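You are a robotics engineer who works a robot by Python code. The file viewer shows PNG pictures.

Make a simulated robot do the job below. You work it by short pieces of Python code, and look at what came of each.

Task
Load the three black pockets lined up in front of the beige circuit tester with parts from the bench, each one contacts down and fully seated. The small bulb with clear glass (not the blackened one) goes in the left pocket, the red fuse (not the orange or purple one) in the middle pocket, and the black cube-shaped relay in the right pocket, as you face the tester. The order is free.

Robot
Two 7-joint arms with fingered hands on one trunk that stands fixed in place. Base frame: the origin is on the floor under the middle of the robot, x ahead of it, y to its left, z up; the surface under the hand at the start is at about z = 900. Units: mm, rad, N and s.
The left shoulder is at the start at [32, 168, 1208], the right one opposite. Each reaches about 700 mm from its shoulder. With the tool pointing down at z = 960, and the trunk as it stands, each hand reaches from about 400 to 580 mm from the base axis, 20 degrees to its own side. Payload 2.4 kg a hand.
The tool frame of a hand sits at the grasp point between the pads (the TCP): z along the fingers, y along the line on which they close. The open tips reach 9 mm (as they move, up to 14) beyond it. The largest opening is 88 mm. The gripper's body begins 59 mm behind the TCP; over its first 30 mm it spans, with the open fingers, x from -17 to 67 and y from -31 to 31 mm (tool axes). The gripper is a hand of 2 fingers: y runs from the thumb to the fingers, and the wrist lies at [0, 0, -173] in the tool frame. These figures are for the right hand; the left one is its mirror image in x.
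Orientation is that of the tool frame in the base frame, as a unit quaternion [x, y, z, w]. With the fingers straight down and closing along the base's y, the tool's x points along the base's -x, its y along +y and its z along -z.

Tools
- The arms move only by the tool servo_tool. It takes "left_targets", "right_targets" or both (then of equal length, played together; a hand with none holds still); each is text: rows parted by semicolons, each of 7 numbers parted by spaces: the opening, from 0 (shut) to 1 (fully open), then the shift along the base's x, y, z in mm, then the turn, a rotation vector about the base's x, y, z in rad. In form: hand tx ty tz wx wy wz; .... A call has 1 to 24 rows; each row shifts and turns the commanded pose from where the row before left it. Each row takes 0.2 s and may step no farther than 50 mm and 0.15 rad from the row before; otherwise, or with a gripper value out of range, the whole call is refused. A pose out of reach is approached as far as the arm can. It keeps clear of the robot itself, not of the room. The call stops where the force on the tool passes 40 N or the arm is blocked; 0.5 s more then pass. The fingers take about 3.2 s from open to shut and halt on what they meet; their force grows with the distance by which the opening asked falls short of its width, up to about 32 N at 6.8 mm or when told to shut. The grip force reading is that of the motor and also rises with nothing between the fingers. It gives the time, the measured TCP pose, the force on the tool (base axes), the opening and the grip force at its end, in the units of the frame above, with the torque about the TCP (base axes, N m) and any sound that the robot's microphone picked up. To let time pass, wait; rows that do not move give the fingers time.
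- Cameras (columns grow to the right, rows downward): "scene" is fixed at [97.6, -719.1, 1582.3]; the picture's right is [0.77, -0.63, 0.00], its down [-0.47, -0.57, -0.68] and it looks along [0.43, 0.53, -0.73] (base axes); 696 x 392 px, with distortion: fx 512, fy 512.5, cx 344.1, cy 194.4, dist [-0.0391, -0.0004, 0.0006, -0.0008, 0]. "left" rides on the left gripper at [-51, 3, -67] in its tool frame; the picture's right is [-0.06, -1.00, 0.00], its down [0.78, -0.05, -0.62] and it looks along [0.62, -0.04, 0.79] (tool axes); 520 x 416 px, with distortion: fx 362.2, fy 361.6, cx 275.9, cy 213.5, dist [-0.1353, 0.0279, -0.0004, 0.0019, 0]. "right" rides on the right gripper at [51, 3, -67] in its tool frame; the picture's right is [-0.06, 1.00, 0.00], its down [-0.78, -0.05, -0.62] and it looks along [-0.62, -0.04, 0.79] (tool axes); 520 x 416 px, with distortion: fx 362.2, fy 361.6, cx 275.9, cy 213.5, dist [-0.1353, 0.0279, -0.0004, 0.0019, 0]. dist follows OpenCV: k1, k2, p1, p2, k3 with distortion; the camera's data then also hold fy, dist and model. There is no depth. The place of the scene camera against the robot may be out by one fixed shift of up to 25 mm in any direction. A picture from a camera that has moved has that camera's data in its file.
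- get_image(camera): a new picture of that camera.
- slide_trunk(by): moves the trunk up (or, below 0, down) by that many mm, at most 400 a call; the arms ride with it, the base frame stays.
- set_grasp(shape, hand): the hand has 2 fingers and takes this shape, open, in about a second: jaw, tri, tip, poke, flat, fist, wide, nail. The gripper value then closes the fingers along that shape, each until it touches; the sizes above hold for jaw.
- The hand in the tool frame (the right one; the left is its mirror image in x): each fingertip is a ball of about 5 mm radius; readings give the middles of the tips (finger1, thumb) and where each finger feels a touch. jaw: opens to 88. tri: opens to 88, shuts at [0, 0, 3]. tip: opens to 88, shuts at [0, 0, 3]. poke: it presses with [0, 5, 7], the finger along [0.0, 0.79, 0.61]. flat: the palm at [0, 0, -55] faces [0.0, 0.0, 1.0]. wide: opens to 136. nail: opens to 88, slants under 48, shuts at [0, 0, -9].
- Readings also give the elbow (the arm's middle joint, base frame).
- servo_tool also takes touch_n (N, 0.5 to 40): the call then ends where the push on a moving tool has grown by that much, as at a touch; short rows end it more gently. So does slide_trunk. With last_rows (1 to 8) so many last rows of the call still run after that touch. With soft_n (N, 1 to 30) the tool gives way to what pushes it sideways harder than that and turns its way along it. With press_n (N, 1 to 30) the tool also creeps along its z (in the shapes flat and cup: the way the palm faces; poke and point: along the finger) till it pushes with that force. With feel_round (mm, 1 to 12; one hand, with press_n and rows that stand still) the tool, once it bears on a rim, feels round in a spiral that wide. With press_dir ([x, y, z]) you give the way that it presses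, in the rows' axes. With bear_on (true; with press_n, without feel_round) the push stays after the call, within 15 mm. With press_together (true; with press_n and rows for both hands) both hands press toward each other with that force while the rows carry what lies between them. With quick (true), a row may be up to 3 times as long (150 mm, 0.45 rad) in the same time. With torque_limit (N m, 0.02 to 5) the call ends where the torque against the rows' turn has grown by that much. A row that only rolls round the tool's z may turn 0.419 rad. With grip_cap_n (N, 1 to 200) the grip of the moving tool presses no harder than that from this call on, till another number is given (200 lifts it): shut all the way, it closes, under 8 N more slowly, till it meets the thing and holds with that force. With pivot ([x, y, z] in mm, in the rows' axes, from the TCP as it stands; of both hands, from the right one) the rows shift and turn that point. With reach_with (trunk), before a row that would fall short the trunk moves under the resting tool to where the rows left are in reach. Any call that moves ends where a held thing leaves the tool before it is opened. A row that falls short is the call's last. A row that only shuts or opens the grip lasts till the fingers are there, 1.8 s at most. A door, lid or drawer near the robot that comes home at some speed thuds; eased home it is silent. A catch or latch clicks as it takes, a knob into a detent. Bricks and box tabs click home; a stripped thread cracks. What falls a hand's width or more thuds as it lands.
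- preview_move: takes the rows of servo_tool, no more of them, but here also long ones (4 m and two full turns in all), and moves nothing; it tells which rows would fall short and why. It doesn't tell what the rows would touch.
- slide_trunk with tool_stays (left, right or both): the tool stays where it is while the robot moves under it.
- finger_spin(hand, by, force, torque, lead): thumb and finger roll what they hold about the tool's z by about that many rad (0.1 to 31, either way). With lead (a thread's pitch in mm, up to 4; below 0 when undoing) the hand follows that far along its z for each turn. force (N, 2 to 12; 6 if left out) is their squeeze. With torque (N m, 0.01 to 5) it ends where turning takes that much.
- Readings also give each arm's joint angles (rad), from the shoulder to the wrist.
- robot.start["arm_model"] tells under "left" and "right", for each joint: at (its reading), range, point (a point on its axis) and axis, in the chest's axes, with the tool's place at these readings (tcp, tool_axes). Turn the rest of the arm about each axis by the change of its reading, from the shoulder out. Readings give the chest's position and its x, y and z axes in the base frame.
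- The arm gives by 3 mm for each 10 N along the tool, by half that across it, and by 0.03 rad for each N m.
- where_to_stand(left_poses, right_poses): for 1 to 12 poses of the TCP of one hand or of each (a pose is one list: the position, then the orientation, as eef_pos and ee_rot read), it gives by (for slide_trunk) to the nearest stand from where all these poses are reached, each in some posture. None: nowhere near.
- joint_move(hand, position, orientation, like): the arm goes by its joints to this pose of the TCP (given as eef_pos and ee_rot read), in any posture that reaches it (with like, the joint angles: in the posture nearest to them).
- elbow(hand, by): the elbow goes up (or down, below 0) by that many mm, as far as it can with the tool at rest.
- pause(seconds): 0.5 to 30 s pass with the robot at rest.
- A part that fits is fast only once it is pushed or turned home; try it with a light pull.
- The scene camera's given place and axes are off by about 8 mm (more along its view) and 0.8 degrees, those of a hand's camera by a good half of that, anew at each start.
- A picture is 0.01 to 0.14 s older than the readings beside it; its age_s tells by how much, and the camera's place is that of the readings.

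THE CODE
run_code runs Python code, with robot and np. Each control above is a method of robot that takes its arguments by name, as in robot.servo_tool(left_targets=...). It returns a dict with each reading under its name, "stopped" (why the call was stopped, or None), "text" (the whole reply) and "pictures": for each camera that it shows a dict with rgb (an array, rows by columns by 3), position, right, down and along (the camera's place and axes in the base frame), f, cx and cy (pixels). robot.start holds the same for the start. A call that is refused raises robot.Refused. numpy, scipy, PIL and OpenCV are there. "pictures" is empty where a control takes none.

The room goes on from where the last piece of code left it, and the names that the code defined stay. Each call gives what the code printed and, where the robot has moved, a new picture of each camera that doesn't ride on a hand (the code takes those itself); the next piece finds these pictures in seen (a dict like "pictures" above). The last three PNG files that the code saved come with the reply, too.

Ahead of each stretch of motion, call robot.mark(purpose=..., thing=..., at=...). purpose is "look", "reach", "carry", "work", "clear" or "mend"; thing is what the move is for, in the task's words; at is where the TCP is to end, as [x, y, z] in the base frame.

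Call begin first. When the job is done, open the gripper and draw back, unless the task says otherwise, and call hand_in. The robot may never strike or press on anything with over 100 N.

Request:
begin()

```text
The code runs in /workdir/runs/start0.
time_s: 0.0
left_eef_pos: [351.9, -63.4, 1166.5]
left_ee_rot: [0.0, 1.0, 0.0, -0.001]
left_contact_force: [0.5, -0.5, -0.4]
left_moment: [0.02, 0.01, -0.02]
left_finger_gap: 87.8
left_grip_force: 0.1
left_shape: jaw
left_fingertips: [[0.2, 49.6, 3.1], [1.0, -50.6, 3.2]]
left_joint angles: [1.721, 0.089, -1.203, 1.536, -1.478, 1.95, -0.087]
left_elbow: [300.4, 168.5, 1245.8]
right_eef_pos: [230.1, -275.2, 1190.6]
right_ee_rot: [-0.001, 1.0, 0.0, -0.001]
right_contact_force: [1.1, 0.1, 0.5]
right_moment: [0.02, 0.01, -0.02]
right_finger_gap: 88.1
right_grip_force: 0.1
right_shape: jaw
right_fingertips: [[-0.5, 49.1, 4.2], [0.1, -49.2, 3.0]]
right_joint angles: [0.335, 1.911, 0.234, 2.269, 2.168, -1.737, -0.833]
right_elbow: [32.3, -421.1, 1306.2]
trunk travel left (down, up): [-437.0, 413.0]
chest position: [16.1, -2.0, 1207.9]
chest axes: [[0.9987, 0.0005, -0.0517], [-0.0004, 1.0, 0.0016], [0.0517, -0.0016, 0.9987]]
at 0 s; pictures: scene
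```

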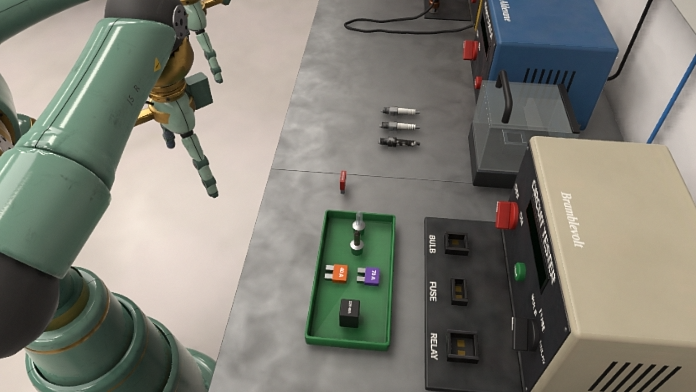

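```python
import cv2, numpy as np
from PIL import Image
print(robot.start.keys())
print(robot.start['arm_model'])
ims={}
for c in ['scene','left','right']:
    r=robot.get_image(camera=c)
    p=r['pictures'][c]; ims[c]=p
    print(c,{k:v for k,v in p.items() if k!='rgb'})
s=ims['scene']['rgb']
Image.fromarray(s[150:392,280:540]).resize((1300,1210),Image.BICUBIC).save('s.png')
Image.fromarray(ims['left']['rgb']).save('l.png')
Image.fromarray(ims['right']['rgb']).save('r.png')
```

```text
dict_keys(['stopped', 'text', 'time_s', 'left_eef_pos', 'left_ee_rot', 'left_contact_force', 'left_moment', 'left_finger_gap', 'left_grip_force', 'left_shape', 'left_fingertips', 'left_joint angles', 'left_elbow', 'right_eef_pos', 'right_ee_rot', 'right_contact_force', 'right_moment', 'right_finger_gap', 'right_grip_force', 'right_shape', 'right_fingertips', 'right_joint angles', 'right_elbow', 'trunk travel left (down, up)', 'chest position', 'chest axes', 'pictures', 'arm_model'])
{'left': {'at': [1.72055, 0.08954, -1.20288, 1.53606, -1.47777, 1.94918, -0.08762], 'range': [[-1.15192, 2.96706], [-0.40143, 2.56563], [-2.56563, 2.56563], [0.03491, 2.51327], [-2.86234, 2.86234], [-2.00713, 2.00713], [-3.00197, 3.00197]], 'point': [[16.7, 105.7, 0.1], [16.7, 169.7, 0.0], [96.5, 177.0, 12.3], [283.6, 168.4, 51.0], [315.6, 97.9, 84.7], [326.1, -59.1, 148.3], [329.0, -59.2, 93.4]], 'axis': [[-0.0001, -1.0, 0.0016], [-0.1518, 0.0016, 0.9884], [-0.9845, -0.0895, -0.1511], [0.1734, -0.3596, -0.9168], [-0.0619, 0.9251, -0.3746], [0.9948, 0.0878, 0.0524], [-0.0527, 0.0016, 0.9986]], 'slides': [False, False, False, False, False, False, False], 'tcp': [335.2, -59.4, -24.5], 'tool_axes': [[-0.9986, -0.0003, -0.0527], [-0.0002, 1.0, -0.0016], [0.0527, -0.0016, -0.9986]]}, 'right': {'at': [0.3351, 1.91114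, 0.23387, 2.26963, 2.16822, -1.73625, -0.83252], 'range': [[-1.15192, 2.96706], [-0.40143, 2.56563], [-2.56563, 2.56563], [0.03491, 2.51327], [-2.86234, 2.86234], [-2.00713, 2.00713], [-3.00197, 3.00197]], 'point': [[16.7, -101.8, 0.4], [16.7, -165.9, 0.5], [7.7, -242.3, 26.2], [9.9, -418.5, 100.6], [79.9, -383.8, 132.7], [201.9, -270.7, 166.8], [204.8, -270.9, 111.9]], 'axis': [[-0.0001, -1.0, 0.0016], [-0.9434, -0.0004, -0.3315], [-0.1107, -0.9422, 0.3164], [-0.5226, 0.326, 0.7878], [0.7185, 0.6659, 0.2011], [0.6735, -0.7382, 0.0381], [0.0532, -0.0031, -0.9986]], 'slides': [False, False, False, False, False, False, False], 'tcp': [211.1, -271.3, -6.1], 'tool_axes': [[-0.9986, -0.002, -0.0531], [-0.0019, 1.0, -0.0032], [0.0532, -0.0031, -0.9986]]}}
scene {'position': array([  97.6, -719.1, 1582.3]), 'right': array([ 0.7726, -0.6348,  0.    ]), 'down': array([-0.4656, -0.5667, -0.6797]), 'along': array([ 0.4315,  0.5252, -0.7334]), 'f': 512.0, 'cx': 344.1, 'cy': 194.4, 'fy': 512.5, 'dist': array([-0.0391, -0.0004,  0.0006, -0.0008,  0.    ]), 'model': 'radial', 'age_s': 0.023}
left {'position': array([ 403.6,  -58.7, 1231.6]), 'right': array([ 0.0621, -0.998 , -0.0024]), 'down': array([-0.7837, -0.0503,  0.6191]), 'along': array([-0.6181, -0.0366, -0.7853]), 'f': 362.2, 'cx': 275.9, 'cy': 213.5, 'fy': 361.6, 'dist': array([-0.1353,  0.0279, -0.0004,  0.0019,  0.    ]), 'model': 'radial', 'age_s': 0.023}
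right {'position': array([ 178.2, -273.2, 1256.5]), 'right': array([5.800e-02, 9.983e-01, 7.000e-04]), 'down': array([ 0.7845, -0.046 ,  0.6184]), 'along': array([ 0.6174, -0.0353, -0.7858]), 'f': 362.2, 'cx': 275.9, 'cy': 213.5, 'fy': 361.6, 'dist': array([-0.1353,  0.0279, -0.0004,  0.0019,  0.    ]), 'model': 'radial', 'age_s': 0.019}
at 0 s; pictures: s.png, l.png, r.png
```

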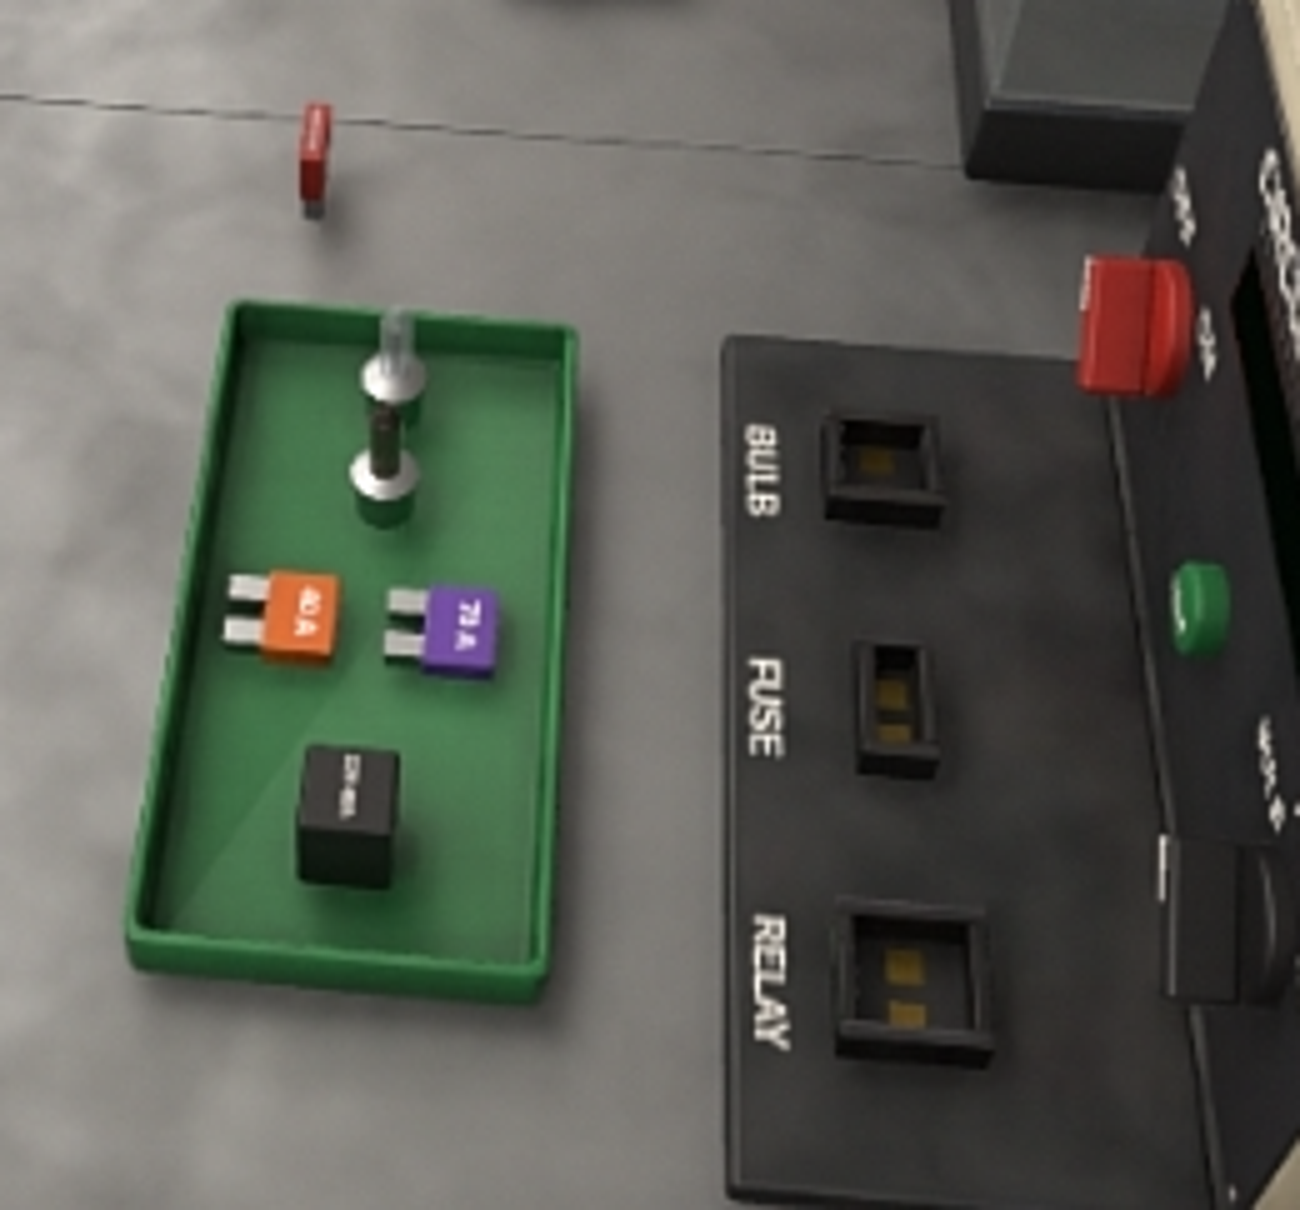

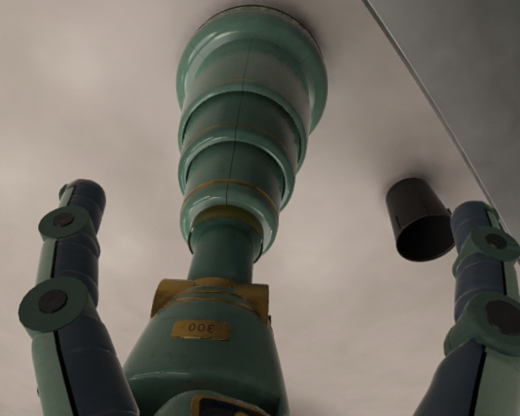

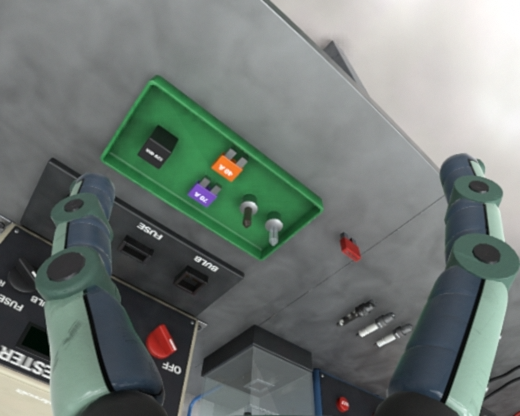

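```python
from scipy.spatial.transform import Rotation as Rot
def KD(p): return np.array([[p['f'],0,p['cx']],[0,p['fy'],p['cy']],[0,0,1.]]),np.array(p['dist'],float)
def CR(p): return np.array([p['right'],p['down'],p['along']],float).T
def ray(p,uv):
    K,D=KD(p)
    n=cv2.undistortPointsIter(np.array([[uv]],float),K,D,None,None,(3,100,1e-9))[0,0]
    d=CR(p)@np.array([n[0],n[1],1]); return np.array(p['position'],float),d/np.linalg.norm(d)
def onz(p,uv,z):
    o,d=ray(p,uv); return o+d*(z-o[2])/d[2]
def proj(p,X):
    K,D=KD(p); X=np.atleast_2d(np.array(X,float))
    Xc=(X-np.array(p['position']))@CR(p)
    return cv2.projectPoints(Xc,np.zeros(3),np.zeros(3),K,D)[0][:,0]
def tri(*obs):
    A=np.zeros((3,3));b=np.zeros(3);rs=[]
    for p,uv in obs:
        o,d=ray(p,uv);M=np.eye(3)-np.outer(d,d);A+=M;b+=M@o;rs.append((o,M))
    X=np.linalg.solve(A,b)
    return X,[round(float(np.linalg.norm(M@(X-o))),2) for o,M in rs]
def crop(p,x0,y0,x1,y1,s,name,gamma=1.0,grid=10):
    a=p['rgb'][y0:y1,x0:x1]
    a=(255*(a/255.)**gamma).astype(np.uint8)
    im=np.ascontiguousarray(cv2.resize(a,None,fx=s,fy=s,interpolation=cv2.INTER_CUBIC))
    if grid:
        for x in range((x0//grid+1)*grid,x1,grid):
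            X=int((x-x0+.5)*s); cv2.line(im,(X,0),(X,8),(255,255,0),1); cv2.putText(im,str(x),(X-12,20),0,0.38,(255,255,0),1)
            for y in range((y0//grid+1)*grid,y1,grid):
                cv2.circle(im,(X,int((y-y0+.5)*s)),1,(0,255,255),-1)
        for y in range((y0//grid+1)*grid,y1,grid):
            Y=int((y-y0+.5)*s); cv2.line(im,(0,Y),(8,Y),(255,255,0),1); cv2.putText(im,str(y),(10,Y+4),0,0.38,(255,255,0),1)
    Image.fromarray(im).save(name); return im
np.set_printoptions(precision=2,suppress=True)
S=ims['scene'];R0=ims['right']
crop(R0,90,60,380,310,4,'r.png',0.8,20)
crop(S,315,160,395,340,7,'s.png',0.8)
crop(S,415,210,545,392,7,'s2.png',0.6)
```

```text
at 0 s; pictures: r.png, s.png, s2.png
```

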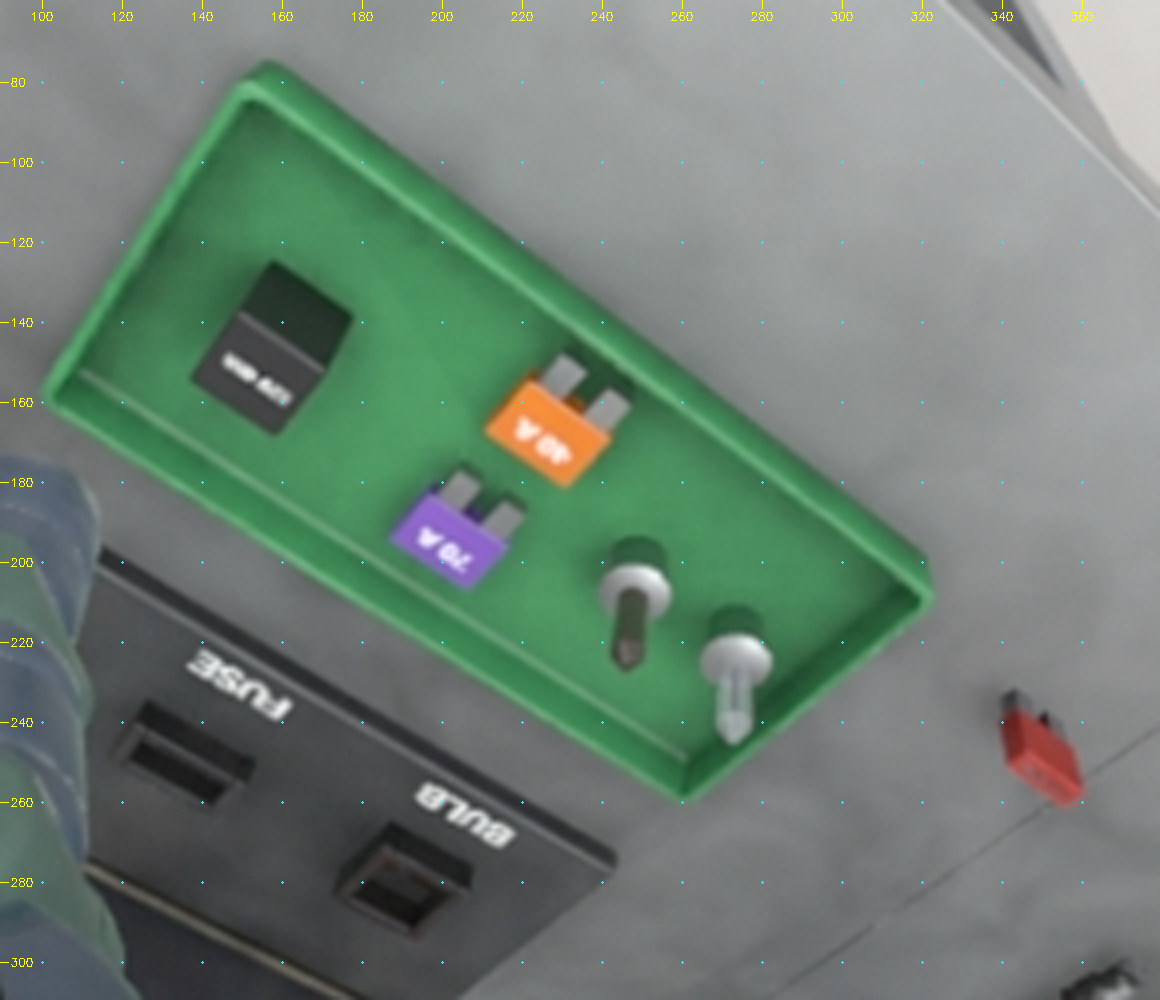

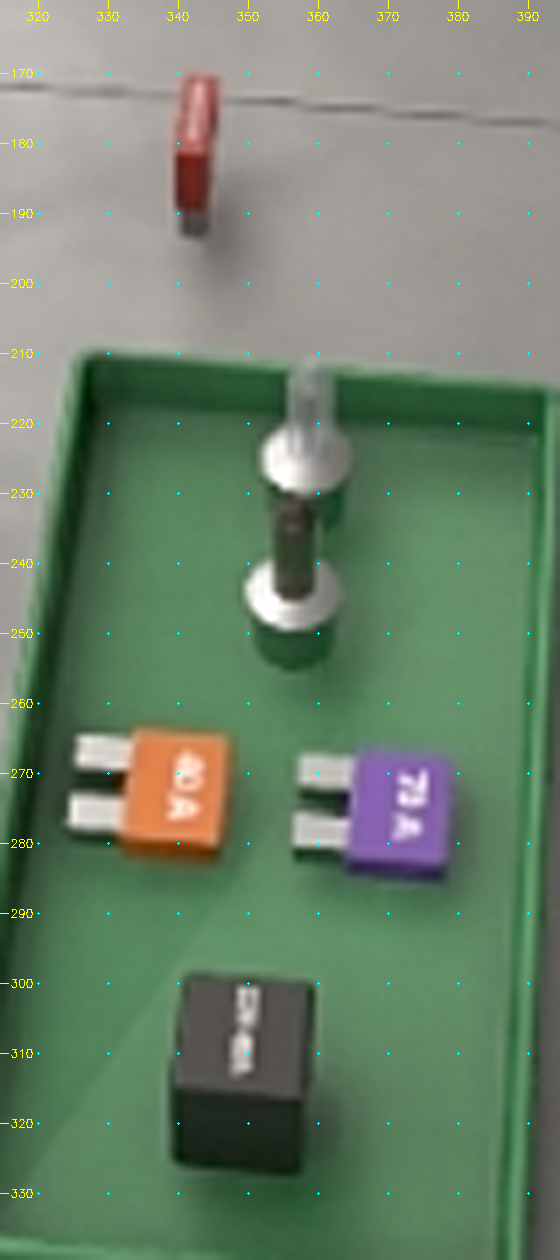

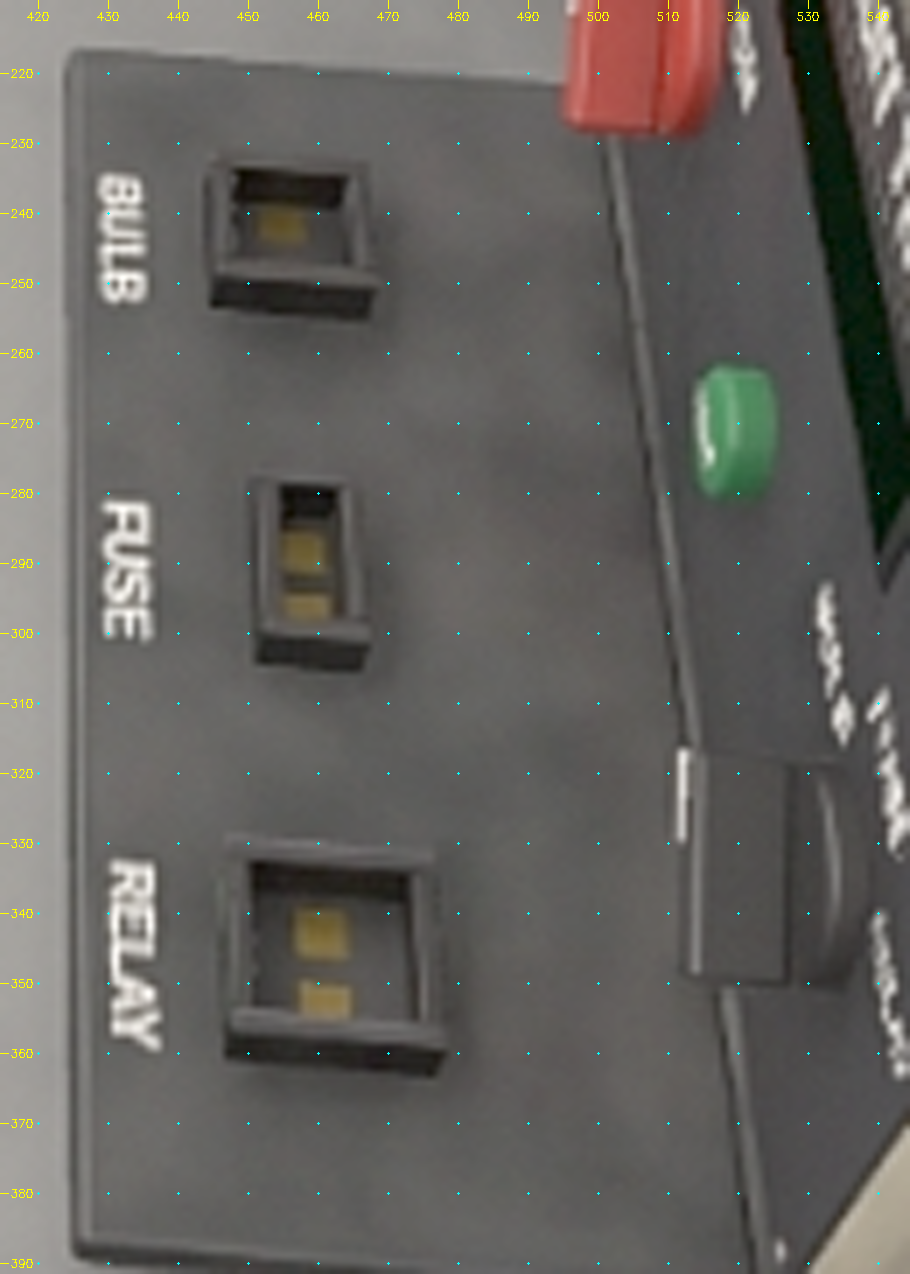

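```python
pairs={
'relay_top_nearleft(front,left)':((340.7,298.7),(170.5,151.8)),
'relay_top_front_right':((339.3,315.3),(149.5,137.5)),
'relay_top_back_right':((358.2,316.5),(137.5,154)),
'relay_top_back_left':((359.5,299.7),(158,168)),
'relay_bot_front_right':((339.3,326),(157.5,124.5)),
'orange_back_left':((347.3,264.7),(230.7,181.3)),
'orange_back_right':((346,280),(210.8,167)),
'purple_back_left':((379.3,267.5),(206.5,207)),
'purple_back_right':((378.7,282.7),(187,193.5)),
'clearbulb_flange':((358.2,225),(273.7,225)),
'blackbulb_flange':((356.4,244.3),(248.5,208.2)),
'clear_tip':((359,212),(273,243)),
'black_tip':((356.7,232),(246,224)),
'fuse_top':((342.7,176),(350.2,253.7)),
'plate_front_left':((424.5,217),(243.5,277.5)),
'bulbpocket_top':((456,241),(190,281)),
'fusepocket_top':((459,289.5),(134.5,249.5)),
'tray_front_left':((326.5,210),(322.5,209)),
'tray_back_left':((395,215),(261,259.5)),
}
P={}
for k,(a,b) in pairs.items():
    P[k],e=tri((S,a),(R0,b)); print(k,P[k],e)
```

```text
relay_top_nearleft(front,left) [ 356.01 -398.75  909.23] [2.37, 2.37]
relay_top_front_right [ 337.7  -418.45  907.38] [2.72, 2.72]
relay_top_back_right [ 357.43 -437.67  906.93] [2.03, 2.03]
relay_top_back_left [ 376.32 -418.08  908.73] [1.7, 1.7]
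relay_bot_front_right [ 337.5  -418.33  874.86] [2.63, 2.63]
orange_back_left [ 415.15 -342.88  883.12] [2.39, 2.39]
orange_back_right [ 394.54 -364.27  881.88] [1.97, 1.97]
purple_back_left [ 453.02 -380.03  882.21] [2.64, 2.64]
purple_back_right [ 431.98 -401.46  881.22] [1.7, 1.7]
clearbulb_flange [ 479.81 -294.44  892.08] [3.04, 3.04]
blackbulb_flange [ 450.54 -324.43  891.61] [3.13, 3.13]
clear_tip [ 479.79 -295.13  927.05] [2.76, 2.76]
black_tip [ 449.3  -325.08  925.37] [2.35, 2.35]
fuse_top [ 526.79 -193.46  904.72] [2.77, 2.77]
plate_front_left [ 591.24 -348.35  880.56] [3.78, 3.78]
bulbpocket_top [ 584.06 -427.87  892.82] [2.1, 2.1]
fusepocket_top [ 517.12 -495.63  890.48] [1.87, 1.87]
tray_front_left [ 459.03 -230.88  890.17] [2.65, 2.65]
tray_back_left [ 546.77 -316.78  888.77] [2.56, 2.56]
at 0 s; pictures: none, as the robot has not moved
```

```python
TH=np.radians(-44)
U=np.array([np.cos(TH),np.sin(TH),0]);V=np.array([-np.sin(TH),np.cos(TH),0]);Z=np.array([0,0,1.])
def uvz(X): return np.array([X@U,X@V,X[2]])
def ori(yaw,tilt,flip):
    # yaw: heading (deg) the fingers lean to; flip: camera on far side
    u=np.array([np.cos(np.radians(yaw)),np.sin(np.radians(yaw)),0]);v=np.cross(Z,u);t=np.radians(tilt)
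    z=np.sin(t)*u-np.cos(t)*Z; y=-v if flip else v; x=np.cross(y,z)
    return Rot.from_matrix(np.array([x,y,z]).T)
for n,uv,z in [('platefl',(424.5,217),880),('platefr',(425,387),880),('panelbase1',(502,230),880),('panelbase2',(523,388),880),('relaypocket',(462,344),891),('fusepocket',(459,289.5),891),('bulbpocket',(456,241),891),('edge1',(318,0),872),('edge2',(209,390),872)]:
    X=onz(S,uv,z);print(n,X,uvz(X))
for k in P: print(k,uvz(P[k]))
X,e=tri((S,(503,214)),(R0,(160,340)));print('red',uvz(X),e)
X,e=tri((S,(520,333)),(R0,(22,272)));print('knob',uvz(X),e)
tg={'bp':[584,-428,905],'fp':[517,-496,905],'rp':[450,-564,905],'b':[480,-295,895],'f':[527,-193,895],'r':[357,-418,897]}
for flip in (0,1):
  for tilt in (0,15,25,35,45):
    out=[]
    for k,p in tg.items():
        r=robot.where_to_stand(right_poses=[list(p)+list(ori(-44,tilt,flip).as_quat())])
        out.append((k,r.get('by')))
    print(flip,tilt,out)
print(r)
crop(S,470,120,696,392,4,'s.png',0.7,20)
crop(R0,0,150,260,416,4,'r.png',0.7,20)
```

```text
platefl [ 587.43 -350.78  880.  ] [666.23 155.73 880.  ]
platefr [ 365.93 -570.27  880.  ] [ 659.37 -156.02  880.  ]
panelbase1 [ 671.85 -459.13  880.  ] [802.23 136.43 880.  ]
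panelbase2 [ 470.27 -659.29  880.  ] [ 796.27 -147.58  880.  ]
relaypocket [ 448.76 -562.1   891.  ] [713.28 -92.61 891.  ]
fusepocket [ 514.72 -496.66  891.  ] [715.26   0.29 891.  ]
bulbpocket [ 582.94 -428.39  891.  ] [716.92  96.79 891.  ]
edge1 [951.49 441.02 872.  ] [378.08 978.2  872.  ]
edge2 [ 131.29 -379.2   872.  ] [ 357.86 -181.57  872.  ]
relay_top_nearleft(front,left) [533.09 -39.53 909.23]
relay_top_front_right [533.6  -66.42 907.38]
relay_top_back_right [561.15 -66.54 906.93]
relay_top_back_left [561.12 -39.33 908.73]
relay_bot_front_right [533.37 -66.48 874.86]
orange_back_left [536.81  41.74 883.12]
orange_back_right [536.85  12.04 881.88]
purple_back_left [589.86  41.33 882.21]
purple_back_right [589.62  11.29 881.22]
clearbulb_flange [549.68 121.51 892.08]
blackbulb_flange [549.46  79.59 891.61]
clear_tip [550.14 120.99 927.05]
black_tip [549.02  78.27 925.37]
fuse_top [513.33 226.78 904.72]
plate_front_left [667.28 160.13 880.56]
bulbpocket_top [717.36  97.94 892.82]
fusepocket_top [716.28   2.69 890.48]
tray_front_left [490.58 152.78 890.17]
tray_back_left [613.36 151.95 888.77]
red [779.99  99.42 966.59] [1.6, 1.6]
knob [ 776.37 -108.64  964.88] [0.65, 0.65]
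0 0 [('bp', None), ('fp', None), ('rp', None), ('b', -200.0), ('f', -200.0), ('r', -100.0)]
0 15 [('bp', None), ('fp', None), ('rp', None), ('b', -100.0), ('f', -200.0), ('r', 0.0)]
0 25 [('bp', None), ('fp', -200.0), ('rp', -200.0), ('b', -100.0), ('f', -200.0), ('r', 0.0)]
0 35 [('bp', -200.0), ('fp', -200.0), ('rp', -200.0), ('b', 0.0), ('f', -100.0), ('r', 0.0)]
0 45 [('bp', -200.0), ('fp', -200.0), ('rp', -200.0), ('b', 0.0), ('f', -100.0), ('r', 0.0)]
1 0 [('bp', None), ('fp', None), ('rp', None), ('b', -200.0), ('f', -200.0), ('r', -100.0)]
1 15 [('bp', None), ('fp', None), ('rp', None), ('b', -100.0), ('f', -200.0), ('r', 0.0)]
1 25 [('bp', None), ('fp', -200.0), ('rp', -200.0), ('b', -100.0), ('f', -200.0), ('r', 0.0)]
1 35 [('bp', -200.0), ('fp', -200.0), ('rp', -200.0), ('b', 0.0), ('f', -100.0), ('r', 0.0)]
1 45 [('bp', -200.0), ('fp', -200.0), ('rp', -200.0), ('b', 0.0), ('f', -100.0), ('r', 0.0)]
{'stopped': None, 'text': 'by: 0.0', 'by': 0.0, 'pictures': {}}
at 0 s; pictures: scene, s.png, r.png
```

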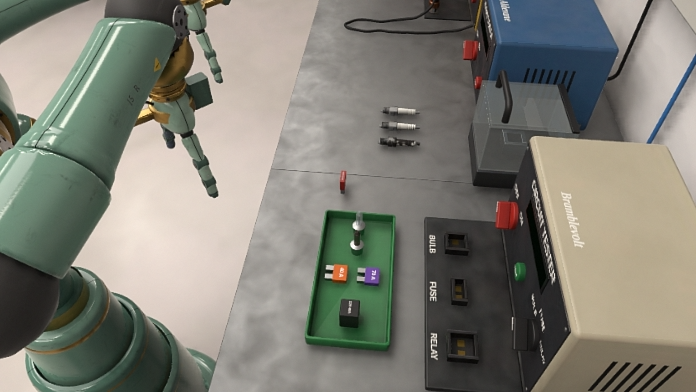

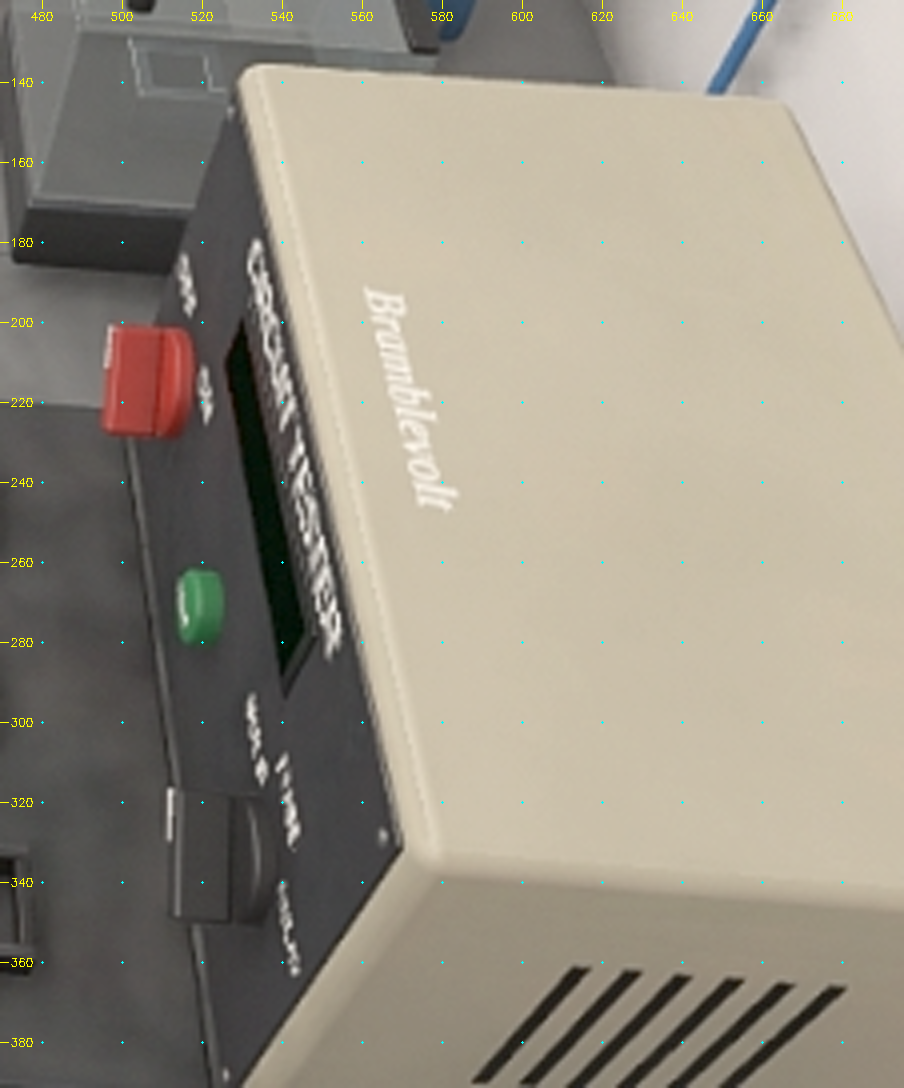

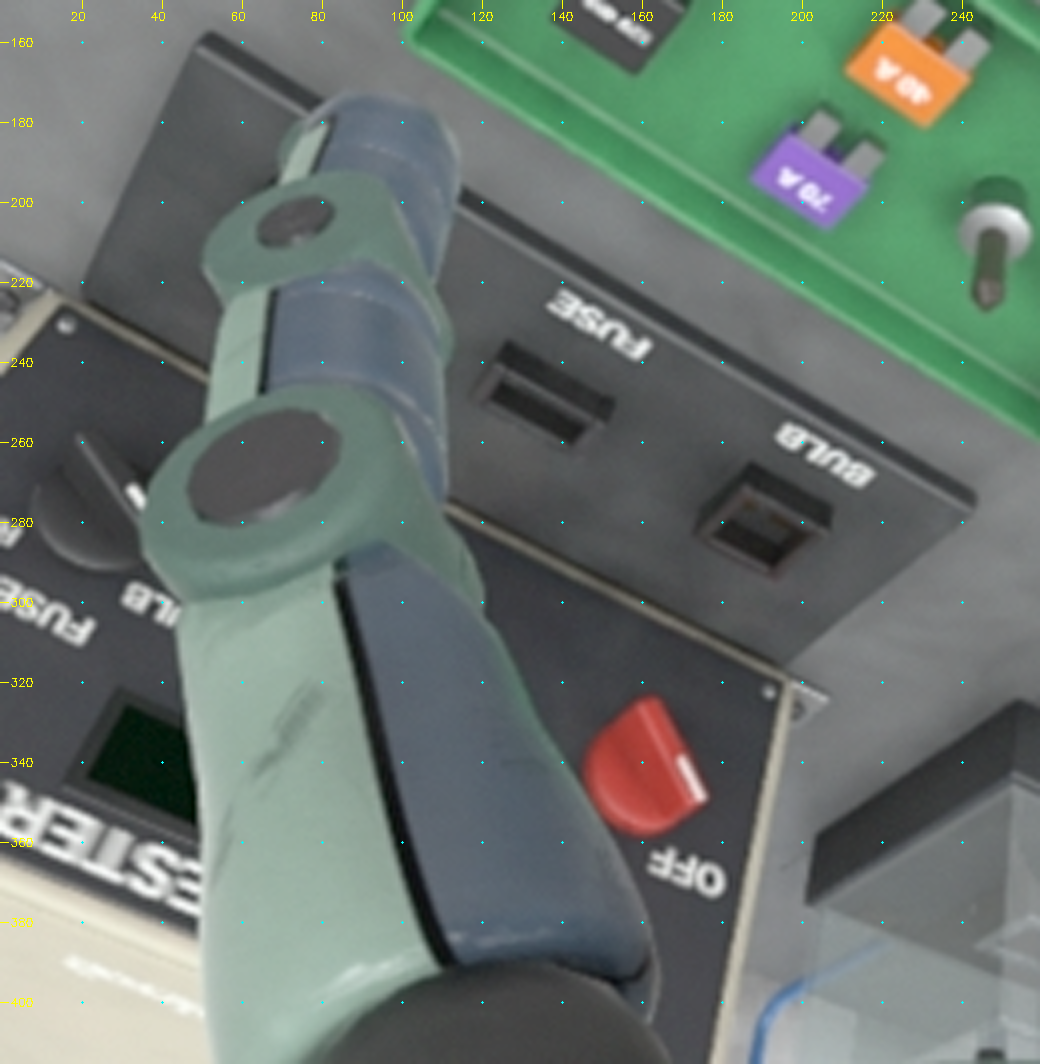

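```python
from scipy.optimize import least_squares
AM=robot.start['arm_model']['right']
q0=np.array(AM['at']);rng=np.array(AM['range']);pts=np.array(AM['point']);axs=np.array(AM['axis'])
CP0=np.array(robot.start['chest position']);CA0=np.array(robot.start['chest axes']).T
def fk(q,cp=CP0,ca=CA0):
    Rm=np.eye(3);t=np.zeros(3);js=[]
    for i in range(7):
        js.append(Rm@pts[i]+t)
        Ri=Rot.from_rotvec(axs[i]/np.linalg.norm(axs[i])*(q[i]-q0[i])).as_matrix()
        t=Rm@(pts[i]-Ri@pts[i])+t;Rm=Rm@Ri
    p=Rm@np.array(AM['tcp'])+t;Rt=Rm@np.array(AM['tool_axes']).T
    return ca@p+cp,ca@Rt,np.array(js)@ca.T+cp
print(fk(q0))
def ik(p,R,qi,cp=CP0,ca=CA0,w=1.0):
    def f(q):
        a,b,_=fk(q,cp,ca)
        return np.r_[a-p,200*Rot.from_matrix(b@R.as_matrix().T).as_rotvec(),w*(q-qi)]
    r=least_squares(f,np.clip(qi,rng[:,0]+.01,rng[:,1]-.01),bounds=(rng[:,0],rng[:,1]))
    return r.x,np.linalg.norm(r.fun[:6])
TH=np.radians(-45)
U=np.array([np.cos(TH),np.sin(TH),0]);V=np.array([-np.sin(TH),np.cos(TH),0])
for dz in (-130,-170,-200):
  for flip in (0,1):
    for tilt in (35,40):
      print(dz,flip,tilt)
      for k,p in tg.items():
        qi=q0.copy(); qi[6]=2.0 if flip else -1
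        q,e=ik(np.array(p),ori(-45,tilt,flip),qi,CP0+[0,0,dz]); print('  ',k,q,round(e,1),fk(q,CP0+[0,0,dz])[2][3])
```

```text
(array([ 226.72, -273.18, 1190.46]), array([[-1., -0.,  0.],
       [-0.,  1., -0.],
       [-0., -0., -1.]]), array([[  32.84, -103.79, 1207.27],
       [  32.87, -167.89, 1207.27],
       [  25.24, -244.34, 1233.28],
       [  31.36, -420.66, 1307.19],
       [ 102.91, -385.97, 1335.68],
       [ 226.47, -272.87, 1363.61],
       [ 226.53, -272.98, 1308.63]]))
-130 0 35
   bp [-1.15  2.57  0.35  0.88  1.97 -0.64 -0.56] 21.1 [ 258.42 -307.26 1137.06]
   fp [ 1.12  0.88 -0.64  0.94  0.64 -1.29 -0.92] 0.0 [ 205.82 -365.96 1008.53]
   rp [ 0.9   1.11 -0.47  1.06  0.78 -1.24 -1.04] 0.0 [ 148.41 -403.97 1008.06]
   b [-0.94  2.47  0.52  1.71  1.27 -0.97  0.31] 0.0 [ 229.04 -326.47 1178.49]
   f [-1.15  2.57  0.89  1.59  1.24 -1.15  0.31] 25.9 [ 261.43 -297.16 1147.44]
   r [ 0.09  1.65 -0.25  2.07  0.92 -1.22 -0.12] 0.0 [  58.88 -437.95 1093.57]
-130 0 40
   bp [-1.15  2.57  0.35  0.93  1.79 -0.6  -0.39] 16.1 [ 258.43 -307.25 1137.07]
   fp [ 1.04  0.91 -0.6   1.05  0.57 -1.25 -0.85] 0.0 [ 194.61 -371.31  997.7 ]
   rp [ 0.78  1.13 -0.41  1.16  0.74 -1.17 -0.96] 0.0 [ 134.85 -408.34 1002.07]
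   b [-0.97  2.45  0.56  1.76  1.12 -1.04  0.41] 0.0 [ 229.71 -329.8  1171.68]
   f [-1.15  2.57  0.88  1.64  1.14 -1.18  0.39] 28.4 [ 261.42 -297.33 1147.17]
   r [ 0.11  1.67 -0.32  2.12  0.79 -1.2  -0.01] 0.0 [  57.68 -437.74 1098.17]
-130 1 35
   bp [-1.15  2.57  0.34  0.88  1.97 -0.64  2.59] 21.1 [ 258.42 -307.27 1137.06]
   fp [ 1.12  0.88 -0.63  0.94  0.63 -1.29  2.21] 0.0 [ 206.13 -365.36 1007.57]
   rp [ 0.89  1.1  -0.45  1.06  0.78 -1.25  2.1 ] 0.0 [ 148.75 -403.53 1007.13]
   b [-1.15  2.27  0.94  1.56  1.31 -1.17  3.  ] 38.9 [ 216.43 -360.96 1131.18]
   f [-1.15  2.57  0.91  1.39  1.52 -1.09  3.  ] 58.6 [ 261.44 -296.96 1147.77]
   r [ 0.25  1.62 -0.38  2.07  0.91 -1.25  3.  ] 0.1 [  57.29 -438.46 1085.54]
-130 1 40
   bp [-1.15  2.57  0.35  0.93  1.8  -0.6   2.75] 16.1 [ 258.43 -307.26 1137.07]
   fp [ 1.03  0.9  -0.58  1.05  0.56 -1.25  2.28] 0.0 [ 194.95 -370.56  996.47]
   rp [ 0.78  1.13 -0.4   1.16  0.73 -1.18  2.18] 0.0 [ 135.22 -407.8  1000.86]
   b [-1.15  2.25  0.95  1.6   1.24 -1.17  3.  ] 50.2 [ 212.95 -364.51 1130.06]
   f [-1.15  2.57  0.91  1.4   1.46 -1.1   3.  ] 69.1 [ 261.45 -296.88 1147.89]
   r [ 2.46  1.63 -2.57  2.12  0.76 -1.31  3.  ] 0.8 [  48.86 -438.7  1060.61]
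-170 0 35
   bp [-1.15  2.57  0.47  0.76  1.98 -0.8  -0.67] 11.5 [ 259.5  -304.69 1098.9 ]
   fp [ 1.22  0.89 -0.65  0.95  0.64 -1.38 -0.95] 0.0 [ 210.2  -367.35  985.84]
   rp [ 1.01  1.12 -0.48  1.07  0.78 -1.35 -1.07] 0.0 [ 153.67 -405.15  982.61]
   b [-0.81  2.48  0.49  1.72  1.38 -0.99  0.22] 0.0 [ 216.54 -323.94 1162.93]
   f [-1.15  2.57  1.02  1.54  1.27 -1.29  0.22] 15.3 [ 261.42 -295.5  1110.45]
   r [ 0.2   1.71 -0.25  2.08  1.04 -1.27 -0.17] 0.0 [  54.32 -436.49 1072.84]
-170 0 40
   bp [-1.15  2.57  0.47  0.8   1.84 -0.75 -0.54] 5.2 [ 259.5  -304.69 1098.9 ]
   fp [ 1.13  0.92 -0.61  1.07  0.58 -1.34 -0.89] 0.0 [ 199.23 -373.38  974.27]
   rp [ 0.89  1.15 -0.42  1.17  0.74 -1.28 -1.  ] 0.0 [ 139.71 -410.14  975.87]
   b [-0.84  2.46  0.53  1.77  1.23 -1.05  0.33] 0.0 [ 217.07 -328.44 1156.31]
   f [-1.15  2.57  1.    1.6   1.17 -1.31  0.3 ] 16.9 [ 261.44 -295.67 1110.1 ]
   r [ 0.24  1.74 -0.33  2.14  0.93 -1.24 -0.08] 0.0 [  51.62 -435.98 1077.92]
-170 1 35
   bp [-1.15  2.57  0.47  0.76  1.98 -0.8   2.47] 11.5 [ 259.5  -304.69 1098.9 ]
   fp [ 1.21  0.89 -0.64  0.95  0.63 -1.38  2.18] 0.0 [ 210.56 -366.8   984.97]
   rp [ 1.01  1.11 -0.47  1.07  0.77 -1.35  2.06] 0.0 [ 154.07 -404.76  981.81]
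   b [-0.77  2.57  0.35  1.57  1.74 -0.85  3.  ] 33.2 [ 219.49 -307.07 1177.55]
   f [-1.15  2.57  1.04  1.37  1.46 -1.25  3.  ] 47.5 [ 261.4  -295.25 1110.95]
   r [ 0.21  1.71 -0.25  2.08  1.04 -1.28  2.97] 0.0 [  54.15 -436.68 1071.53]
-170 1 40
   bp [-1.15  2.57  0.47  0.8   1.84 -0.75  2.6 ] 5.1 [ 259.5  -304.69 1098.9 ]
   fp [ 1.12  0.91 -0.59  1.07  0.57 -1.34  2.25] 0.0 [ 199.65 -372.7   973.17]
   rp [ 0.89  1.15 -0.41  1.17  0.74 -1.28  2.14] 0.0 [ 140.15 -409.68  974.83]
   b [-1.15  2.2   1.1   1.65  1.18 -1.32  3.  ] 39.4 [ 205.1  -371.27 1090.64]
   f [-1.15  2.57  1.04  1.39  1.4  -1.25  3.  ] 57.5 [ 261.39 -295.22 1111.03]
   r [ 0.57  1.65 -0.6   2.13  0.9  -1.32  3.  ] 0.1 [  49.03 -438.63 1054.9 ]
-200 0 35
   bp [-1.15  2.57  0.58  0.67  1.93 -0.91 -0.74] 7.7 [ 260.32 -302.4  1070.92]
   fp [ 1.3   0.89 -0.67  0.93  0.64 -1.43 -0.98] 0.0 [ 214.89 -366.38  970.62]
   rp [ 1.11  1.11 -0.5   1.05  0.76 -1.42 -1.11] 0.0 [ 159.92 -404.34  964.56]
   b [-0.73  2.5   0.47  1.71  1.48 -1.    0.14] 0.0 [ 206.91 -320.27 1149.98]
   f [-1.15  2.57  1.11  1.51  1.28 -1.38  0.16] 10.0 [ 261.23 -294.41 1082.89]
   r [ 0.25  1.73 -0.19  2.07  1.12 -1.34 -0.23] 0.0 [  51.79 -435.68 1049.74]
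-200 0 40
   bp [-1.15  2.57  0.58  0.71  1.82 -0.86 -0.64] 0.4 [ 260.3  -302.43 1070.88]
   fp [ 1.21  0.92 -0.62  1.06  0.59 -1.4  -0.92] 0.0 [ 204.17 -373.1   958.1 ]
   rp [ 1.    1.15 -0.44  1.16  0.74 -1.35 -1.04] 0.0 [ 145.85 -409.83  956.55]
   b [-0.75  2.47  0.51  1.77  1.32 -1.06  0.26] 0.0 [ 207.24 -325.44 1143.83]
   f [-1.15  2.57  1.1   1.56  1.19 -1.4   0.23] 10.9 [ 261.27 -294.57 1082.5 ]
   r [ 0.3   1.76 -0.28  2.13  1.02 -1.29 -0.14] 0.0 [  47.6  -434.77 1056.56]
-200 1 35
   bp [-1.15  2.57  0.58  0.67  1.94 -0.91  2.4 ] 7.6 [ 260.31 -302.4  1070.91]
   fp [ 1.3   0.88 -0.66  0.93  0.63 -1.44  2.15] 0.0 [ 215.3  -365.86  969.82]
   rp [ 1.11  1.11 -0.49  1.05  0.75 -1.42  2.03] 0.0 [ 160.36 -403.97  963.84]
   b [-0.69  2.57  0.36  1.59  1.75 -0.9   3.  ] 26.6 [ 208.5  -306.93 1161.21]
   f [-1.15  2.57  1.14  1.36  1.41 -1.36  3.  ] 39.7 [ 261.16 -294.18 1083.47]
   r [ 0.26  1.72 -0.19  2.07  1.12 -1.35  2.91] 0.0 [  51.77 -435.99 1047.78]
-200 1 40
   bp [-1.15  2.57  0.58  0.71  1.82 -0.86  2.5 ] 0.4 [ 260.3  -302.44 1070.88]
   fp [ 1.21  0.91 -0.61  1.06  0.58 -1.4   2.22] 0.0 [ 204.64 -372.46  957.08]
   rp [ 0.99  1.14 -0.43  1.16  0.73 -1.35  2.1 ] 0.0 [ 146.32 -409.42  955.65]
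   b [-1.15  2.19  1.19  1.67  1.16 -1.41  3.  ] 30.9 [ 202.63 -372.89 1062.31]
   f [-1.15  2.57  1.14  1.38  1.35 -1.36  3.  ] 49.0 [ 261.16 -294.17 1083.5 ]
   r [ 0.31  1.76 -0.29  2.13  1.01 -1.3   3.  ] 0.0 [  47.49 -435.09 1054.87]
at 0 s; pictures: none, as the robot has not moved
```

```python
rs=np.random.RandomState(0)
def ik_e(p,R,ez,qi,cp,ca=CA0):
    def f(q):
        a,b,js=fk(q,cp,ca)
        return np.r_[a-p,200*Rot.from_matrix(b@R.as_matrix().T).as_rotvec(),0.05*(js[3][2]-ez),0.05*(q-qi)]
    r=least_squares(f,qi)
    return r.x,np.linalg.norm(r.fun[:6])
for dz in (-150,-200):
  cp=CP0+[0,0,dz]
  for k,p in tg.items():
    for ez in (cp[2]-120,cp[2]-80,cp[2]-40,cp[2]):
        q,e=ik_e(np.array(p),ori(-45,38,1),ez,np.array([1.2,.9,-.6,1.2,.7,-1.3,2.3]),cp)
        el=fk(q,cp)[2][3]
        print(dz,k,q,round(e,1),el,'u',round(el@U))
print(robot.where_to_stand(right_poses=[list(p)+list(ori(-45,38,1).as_quat()) for p in tg.values()])['text'])
```

```text
-150 bp [ 1.25  0.35  0.13  0.66 -0.26 -1.27  1.98] 0.4 [ 278.69 -263.4   991.47] u 383
-150 bp [ 1.25  0.35  0.13  0.65 -0.26 -1.27  1.99] 0.1 [ 278.85 -263.54  992.29] u 384
-150 bp [ 1.37  0.62 -0.87  0.65  0.57 -1.22  2.31] 0.0 [ 262.64 -307.63 1017.9 ] u 403
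-150 bp [ 1.64  0.68 -1.74  0.65  1.2  -1.03  2.48] 0.0 [ 260.65 -316.17 1057.86] u 408
-150 fp [ 1.02  0.47  0.3   1.02 -0.14 -1.42  1.78] 0.0 [ 243.78 -298.56  946.28] u 383
-150 fp [ 1.06  0.84 -0.44  1.02  0.49 -1.35  2.18] 0.0 [ 205.82 -361.96  977.91] u 401
-150 fp [ 1.3   1.   -1.04  1.02  0.83 -1.21  2.37] 0.0 [ 194.43 -382.88 1017.89] u 408
-150 fp [ 1.64  1.04 -1.68  1.02  1.12 -1.05  2.49] 0.0 [ 193.21 -387.35 1057.87] u 411
-150 rp [ 0.83  0.75  0.27  1.13  0.2  -1.45  1.75] 0.0 [ 187.53 -356.87  937.94] u 385
-150 rp [ 0.83  1.07 -0.27  1.13  0.66 -1.3   2.07] 0.0 [ 148.01 -400.95  977.91] u 388
-150 rp [ 1.08  1.24 -0.84  1.13  0.93 -1.15  2.23] 0.0 [ 135.16 -416.6  1017.89] u 390
-150 rp [ 1.66  1.29 -1.69  1.13  1.17 -0.98  2.34] 0.0 [ 133.46 -420.38 1057.86] u 392
-150 b [ 0.91  0.75 -0.64  1.75  0.42 -1.83  2.77] 0.0 [ 205.4  -340.68  937.9 ] u 386
-150 b [ 1.1   0.88 -0.95  1.75  0.61 -1.73  2.94] 0.0 [ 205.13 -362.56  977.9 ] u 401
-150 b [ 1.36  0.96 -1.31  1.75  0.77 -1.62  3.09] 0.0 [ 206.41 -373.33 1017.89] u 410
-150 b [ 1.64  0.97 -1.69  1.75  0.9  -1.49  3.2 ] 0.0 [ 208.97 -374.92 1057.88] u 413
-150 f [ 1.06  0.39 -0.75  1.47  0.23 -1.88  2.8 ] 0.0 [ 261.78 -252.91  937.9 ] u 364
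-150 f [ 1.24  0.51 -1.07  1.47  0.52 -1.8   3.01] 0.0 [ 267.47 -279.85  977.9 ] u 387
-150 f [ 1.43  0.57 -1.38  1.47  0.74 -1.68  3.17] 0.0 [ 271.41 -292.08 1017.89] u 398
-150 f [ 1.64  0.58 -1.69  1.47  0.94 -1.55  3.29] 0.0 [ 274.02 -293.28 1057.89] u 401
-150 r [ 3.19  2.05 -2.91  2.11  0.63 -1.69  2.59] 0.0 [  59.5  -410.61  937.91] u 332
-150 r [ 3.09  1.88 -2.92  2.11  0.73 -1.57  2.74] 0.0 [  51.7  -427.16  977.91] u 339
-150 r [ 2.91  1.72 -2.86  2.11  0.81 -1.45  2.86] 0.0 [  49.09 -436.33 1017.92] u 343
-150 r [ 1.26  1.61 -1.32  2.11  0.87 -1.33  2.98] 0.0 [  50.99 -439.08 1057.98] u 347
-200 bp [ 1.36  0.36  0.09  0.64 -0.26 -1.36  1.96] 0.6 [ 283.69 -265.33  968.88] u 388
-200 bp [ 1.36  0.36  0.09  0.64 -0.26 -1.35  1.96] 0.3 [ 283.8  -265.39  969.78] u 388
-200 bp [ 1.37  0.36  0.08  0.63 -0.25 -1.35  1.97] 0.0 [ 283.71 -265.96  970.73] u 389
-200 bp [ 1.58  0.66 -1.22  0.63  0.84 -1.24  2.34] 0.0 [ 262.95 -312.58 1007.88] u 407
-200 fp [ 1.14  0.5   0.24  1.01 -0.14 -1.52  1.76] 0.2 [ 252.78 -303.94  923.55] u 394
-200 fp [ 1.12  0.63  0.    1.01  0.1  -1.52  1.91] 0.0 [ 237.54 -328.18  927.95] u 400
-200 fp [ 1.28  0.93 -0.72  1.01  0.66 -1.4   2.22] 0.0 [ 206.12 -373.57  967.9 ] u 410
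-200 fp [ 1.59  1.03 -1.36  1.01  0.99 -1.24  2.37] 0.0 [ 195.14 -385.93 1007.88] u 411
-200 rp [ 1.02  0.66  0.4   1.12 -0.02 -1.56  1.6 ] 0.1 [ 218.08 -341.84  910.76] u 396
-200 rp [ 0.95  0.93 -0.03  1.12  0.43 -1.5   1.89] 0.0 [ 176.09 -384.83  927.92] u 397
-200 rp [ 1.1   1.17 -0.59  1.12  0.81 -1.34  2.11] 0.0 [ 147.28 -411.27  967.9 ] u 395
-200 rp [ 1.57  1.28 -1.35  1.12  1.09 -1.18  2.24] 0.0 [ 135.49 -419.57 1007.87] u 392
-200 b [ 0.95  0.64 -0.46  1.75  0.32 -1.99  2.59] 0.0 [ 224.3  -319.48  887.91] u 385
-200 b [ 1.11  0.81 -0.76  1.75  0.57 -1.89  2.8 ] 0.0 [ 217.3  -351.08  927.9 ] u 402
-200 b [ 1.33  0.92 -1.09  1.75  0.76 -1.77  2.96] 0.0 [ 212.31 -368.19  967.89] u 410
-200 b [ 1.61  0.97 -1.47  1.75  0.92 -1.64  3.08] 0.0 [ 208.75 -375.11 1007.89] u 413
-200 f [ 1.07  0.24 -0.49  1.47 -0.   -2.    2.55] 0.0 [ 271.79 -218.37  887.91] u 347
-200 f [ 1.23  0.43 -0.85  1.47  0.39 -1.95  2.84] 0.0 [ 274.82 -262.93  927.9 ] u 380
-200 f [ 1.41  0.54 -1.16  1.47  0.67 -1.84  3.03] 0.0 [ 275.12 -284.67  967.89] u 396
-200 f [ 1.61  0.58 -1.47  1.47  0.89 -1.71  3.16] 0.0 [ 273.88 -293.54 1007.89] u 401
-200 r [ 3.41  2.09 -2.9   2.11  0.66 -1.89  2.48] 0.0 [  86.97 -406.    887.91] u 349
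-200 r [ 3.31  1.9  -2.93  2.11  0.8  -1.75  2.64] 0.0 [  69.21 -425.29  927.91] u 350
-200 r [ 0.    1.4   0.26  2.11  0.9  -1.62  2.76] 0.0 [  57.71 -435.67  967.89] u 349
-200 r [ 1.85  1.61 -1.7   2.11  0.98 -1.48  2.86] 0.0 [  51.08 -439.07 1008.1 ] u 347
by: -200.0
at 0 s; pictures: scene
```

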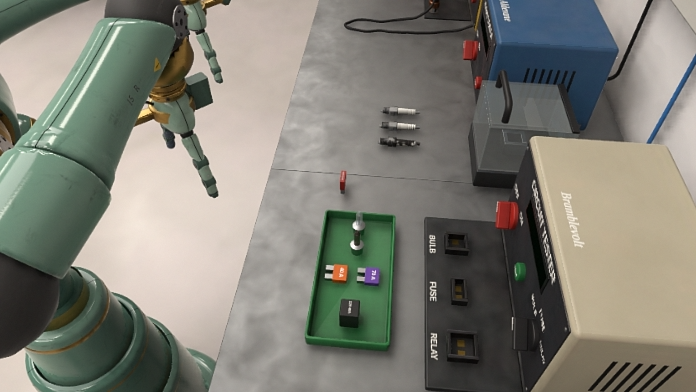

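```python
TILT=38
RG=ori(-45,TILT,1)
log=[]
def show(r,h='right'):
    global last
    last=r
    print('t',r['time_s'],'stopped',r['stopped'])
    for k in ['eef_pos','ee_rot','contact_force','moment','finger_gap','grip_force','fingertips','joint angles','elbow']:
        print('  ',k,r.get(h+'_'+k))
    print('   uvz',uvz(np.array(r[h+'_eef_pos'])),'chest',r.get('chest position'))
    for k in r:
        if k not in robot.start: print('  *',k,r[k])
views={}
def snap(n):
    r=robot.get_image(camera='right');p=r['pictures']['right'];p['tcp']=np.array(last['right_eef_pos']);p['rot']=np.array(last['right_ee_rot']);p['tips']=np.array(last['right_fingertips']);views[n]=p;return p
robot.mark(purpose='reach',thing='black cube-shaped relay',at=[357,-418,899])
try:
    r=robot.joint_move(hand='right',position=[357,-418,1135],orientation=list(RG.as_quat()),like=[1.6,1.55,-1.6,2.1,-2.2,1.5,-0.2])
    show(r)
    p=snap('a1');crop(p,0,0,520,416,2,'r.png',0.8,40)
except robot.Refused as e: print('refused',e)
```

```text
t 5.4 stopped None
   eef_pos [356.7, -417.6, 1134.5]
   ee_rot [0.874, -0.36, 0.302, 0.125]
   contact_force [-0.2, -0.3, 0.3]
   moment [-0.02, 0.05, -0.01]
   finger_gap 88.1
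   grip_force 0.1
   fingertips [[-0.5, 49.1, 4.2], [0.2, -50.1, 3.3]]
   joint angles [1.471, 1.59, -1.164, 2.098, -2.077, 1.585, -0.342]
   elbow [55.7, -440.3, 1213.0]
   uvz [ 547.51  -43.06 1134.5 ] chest [16.0, -2.0, 1207.4]
at 5 s; pictures: scene, r.png
```

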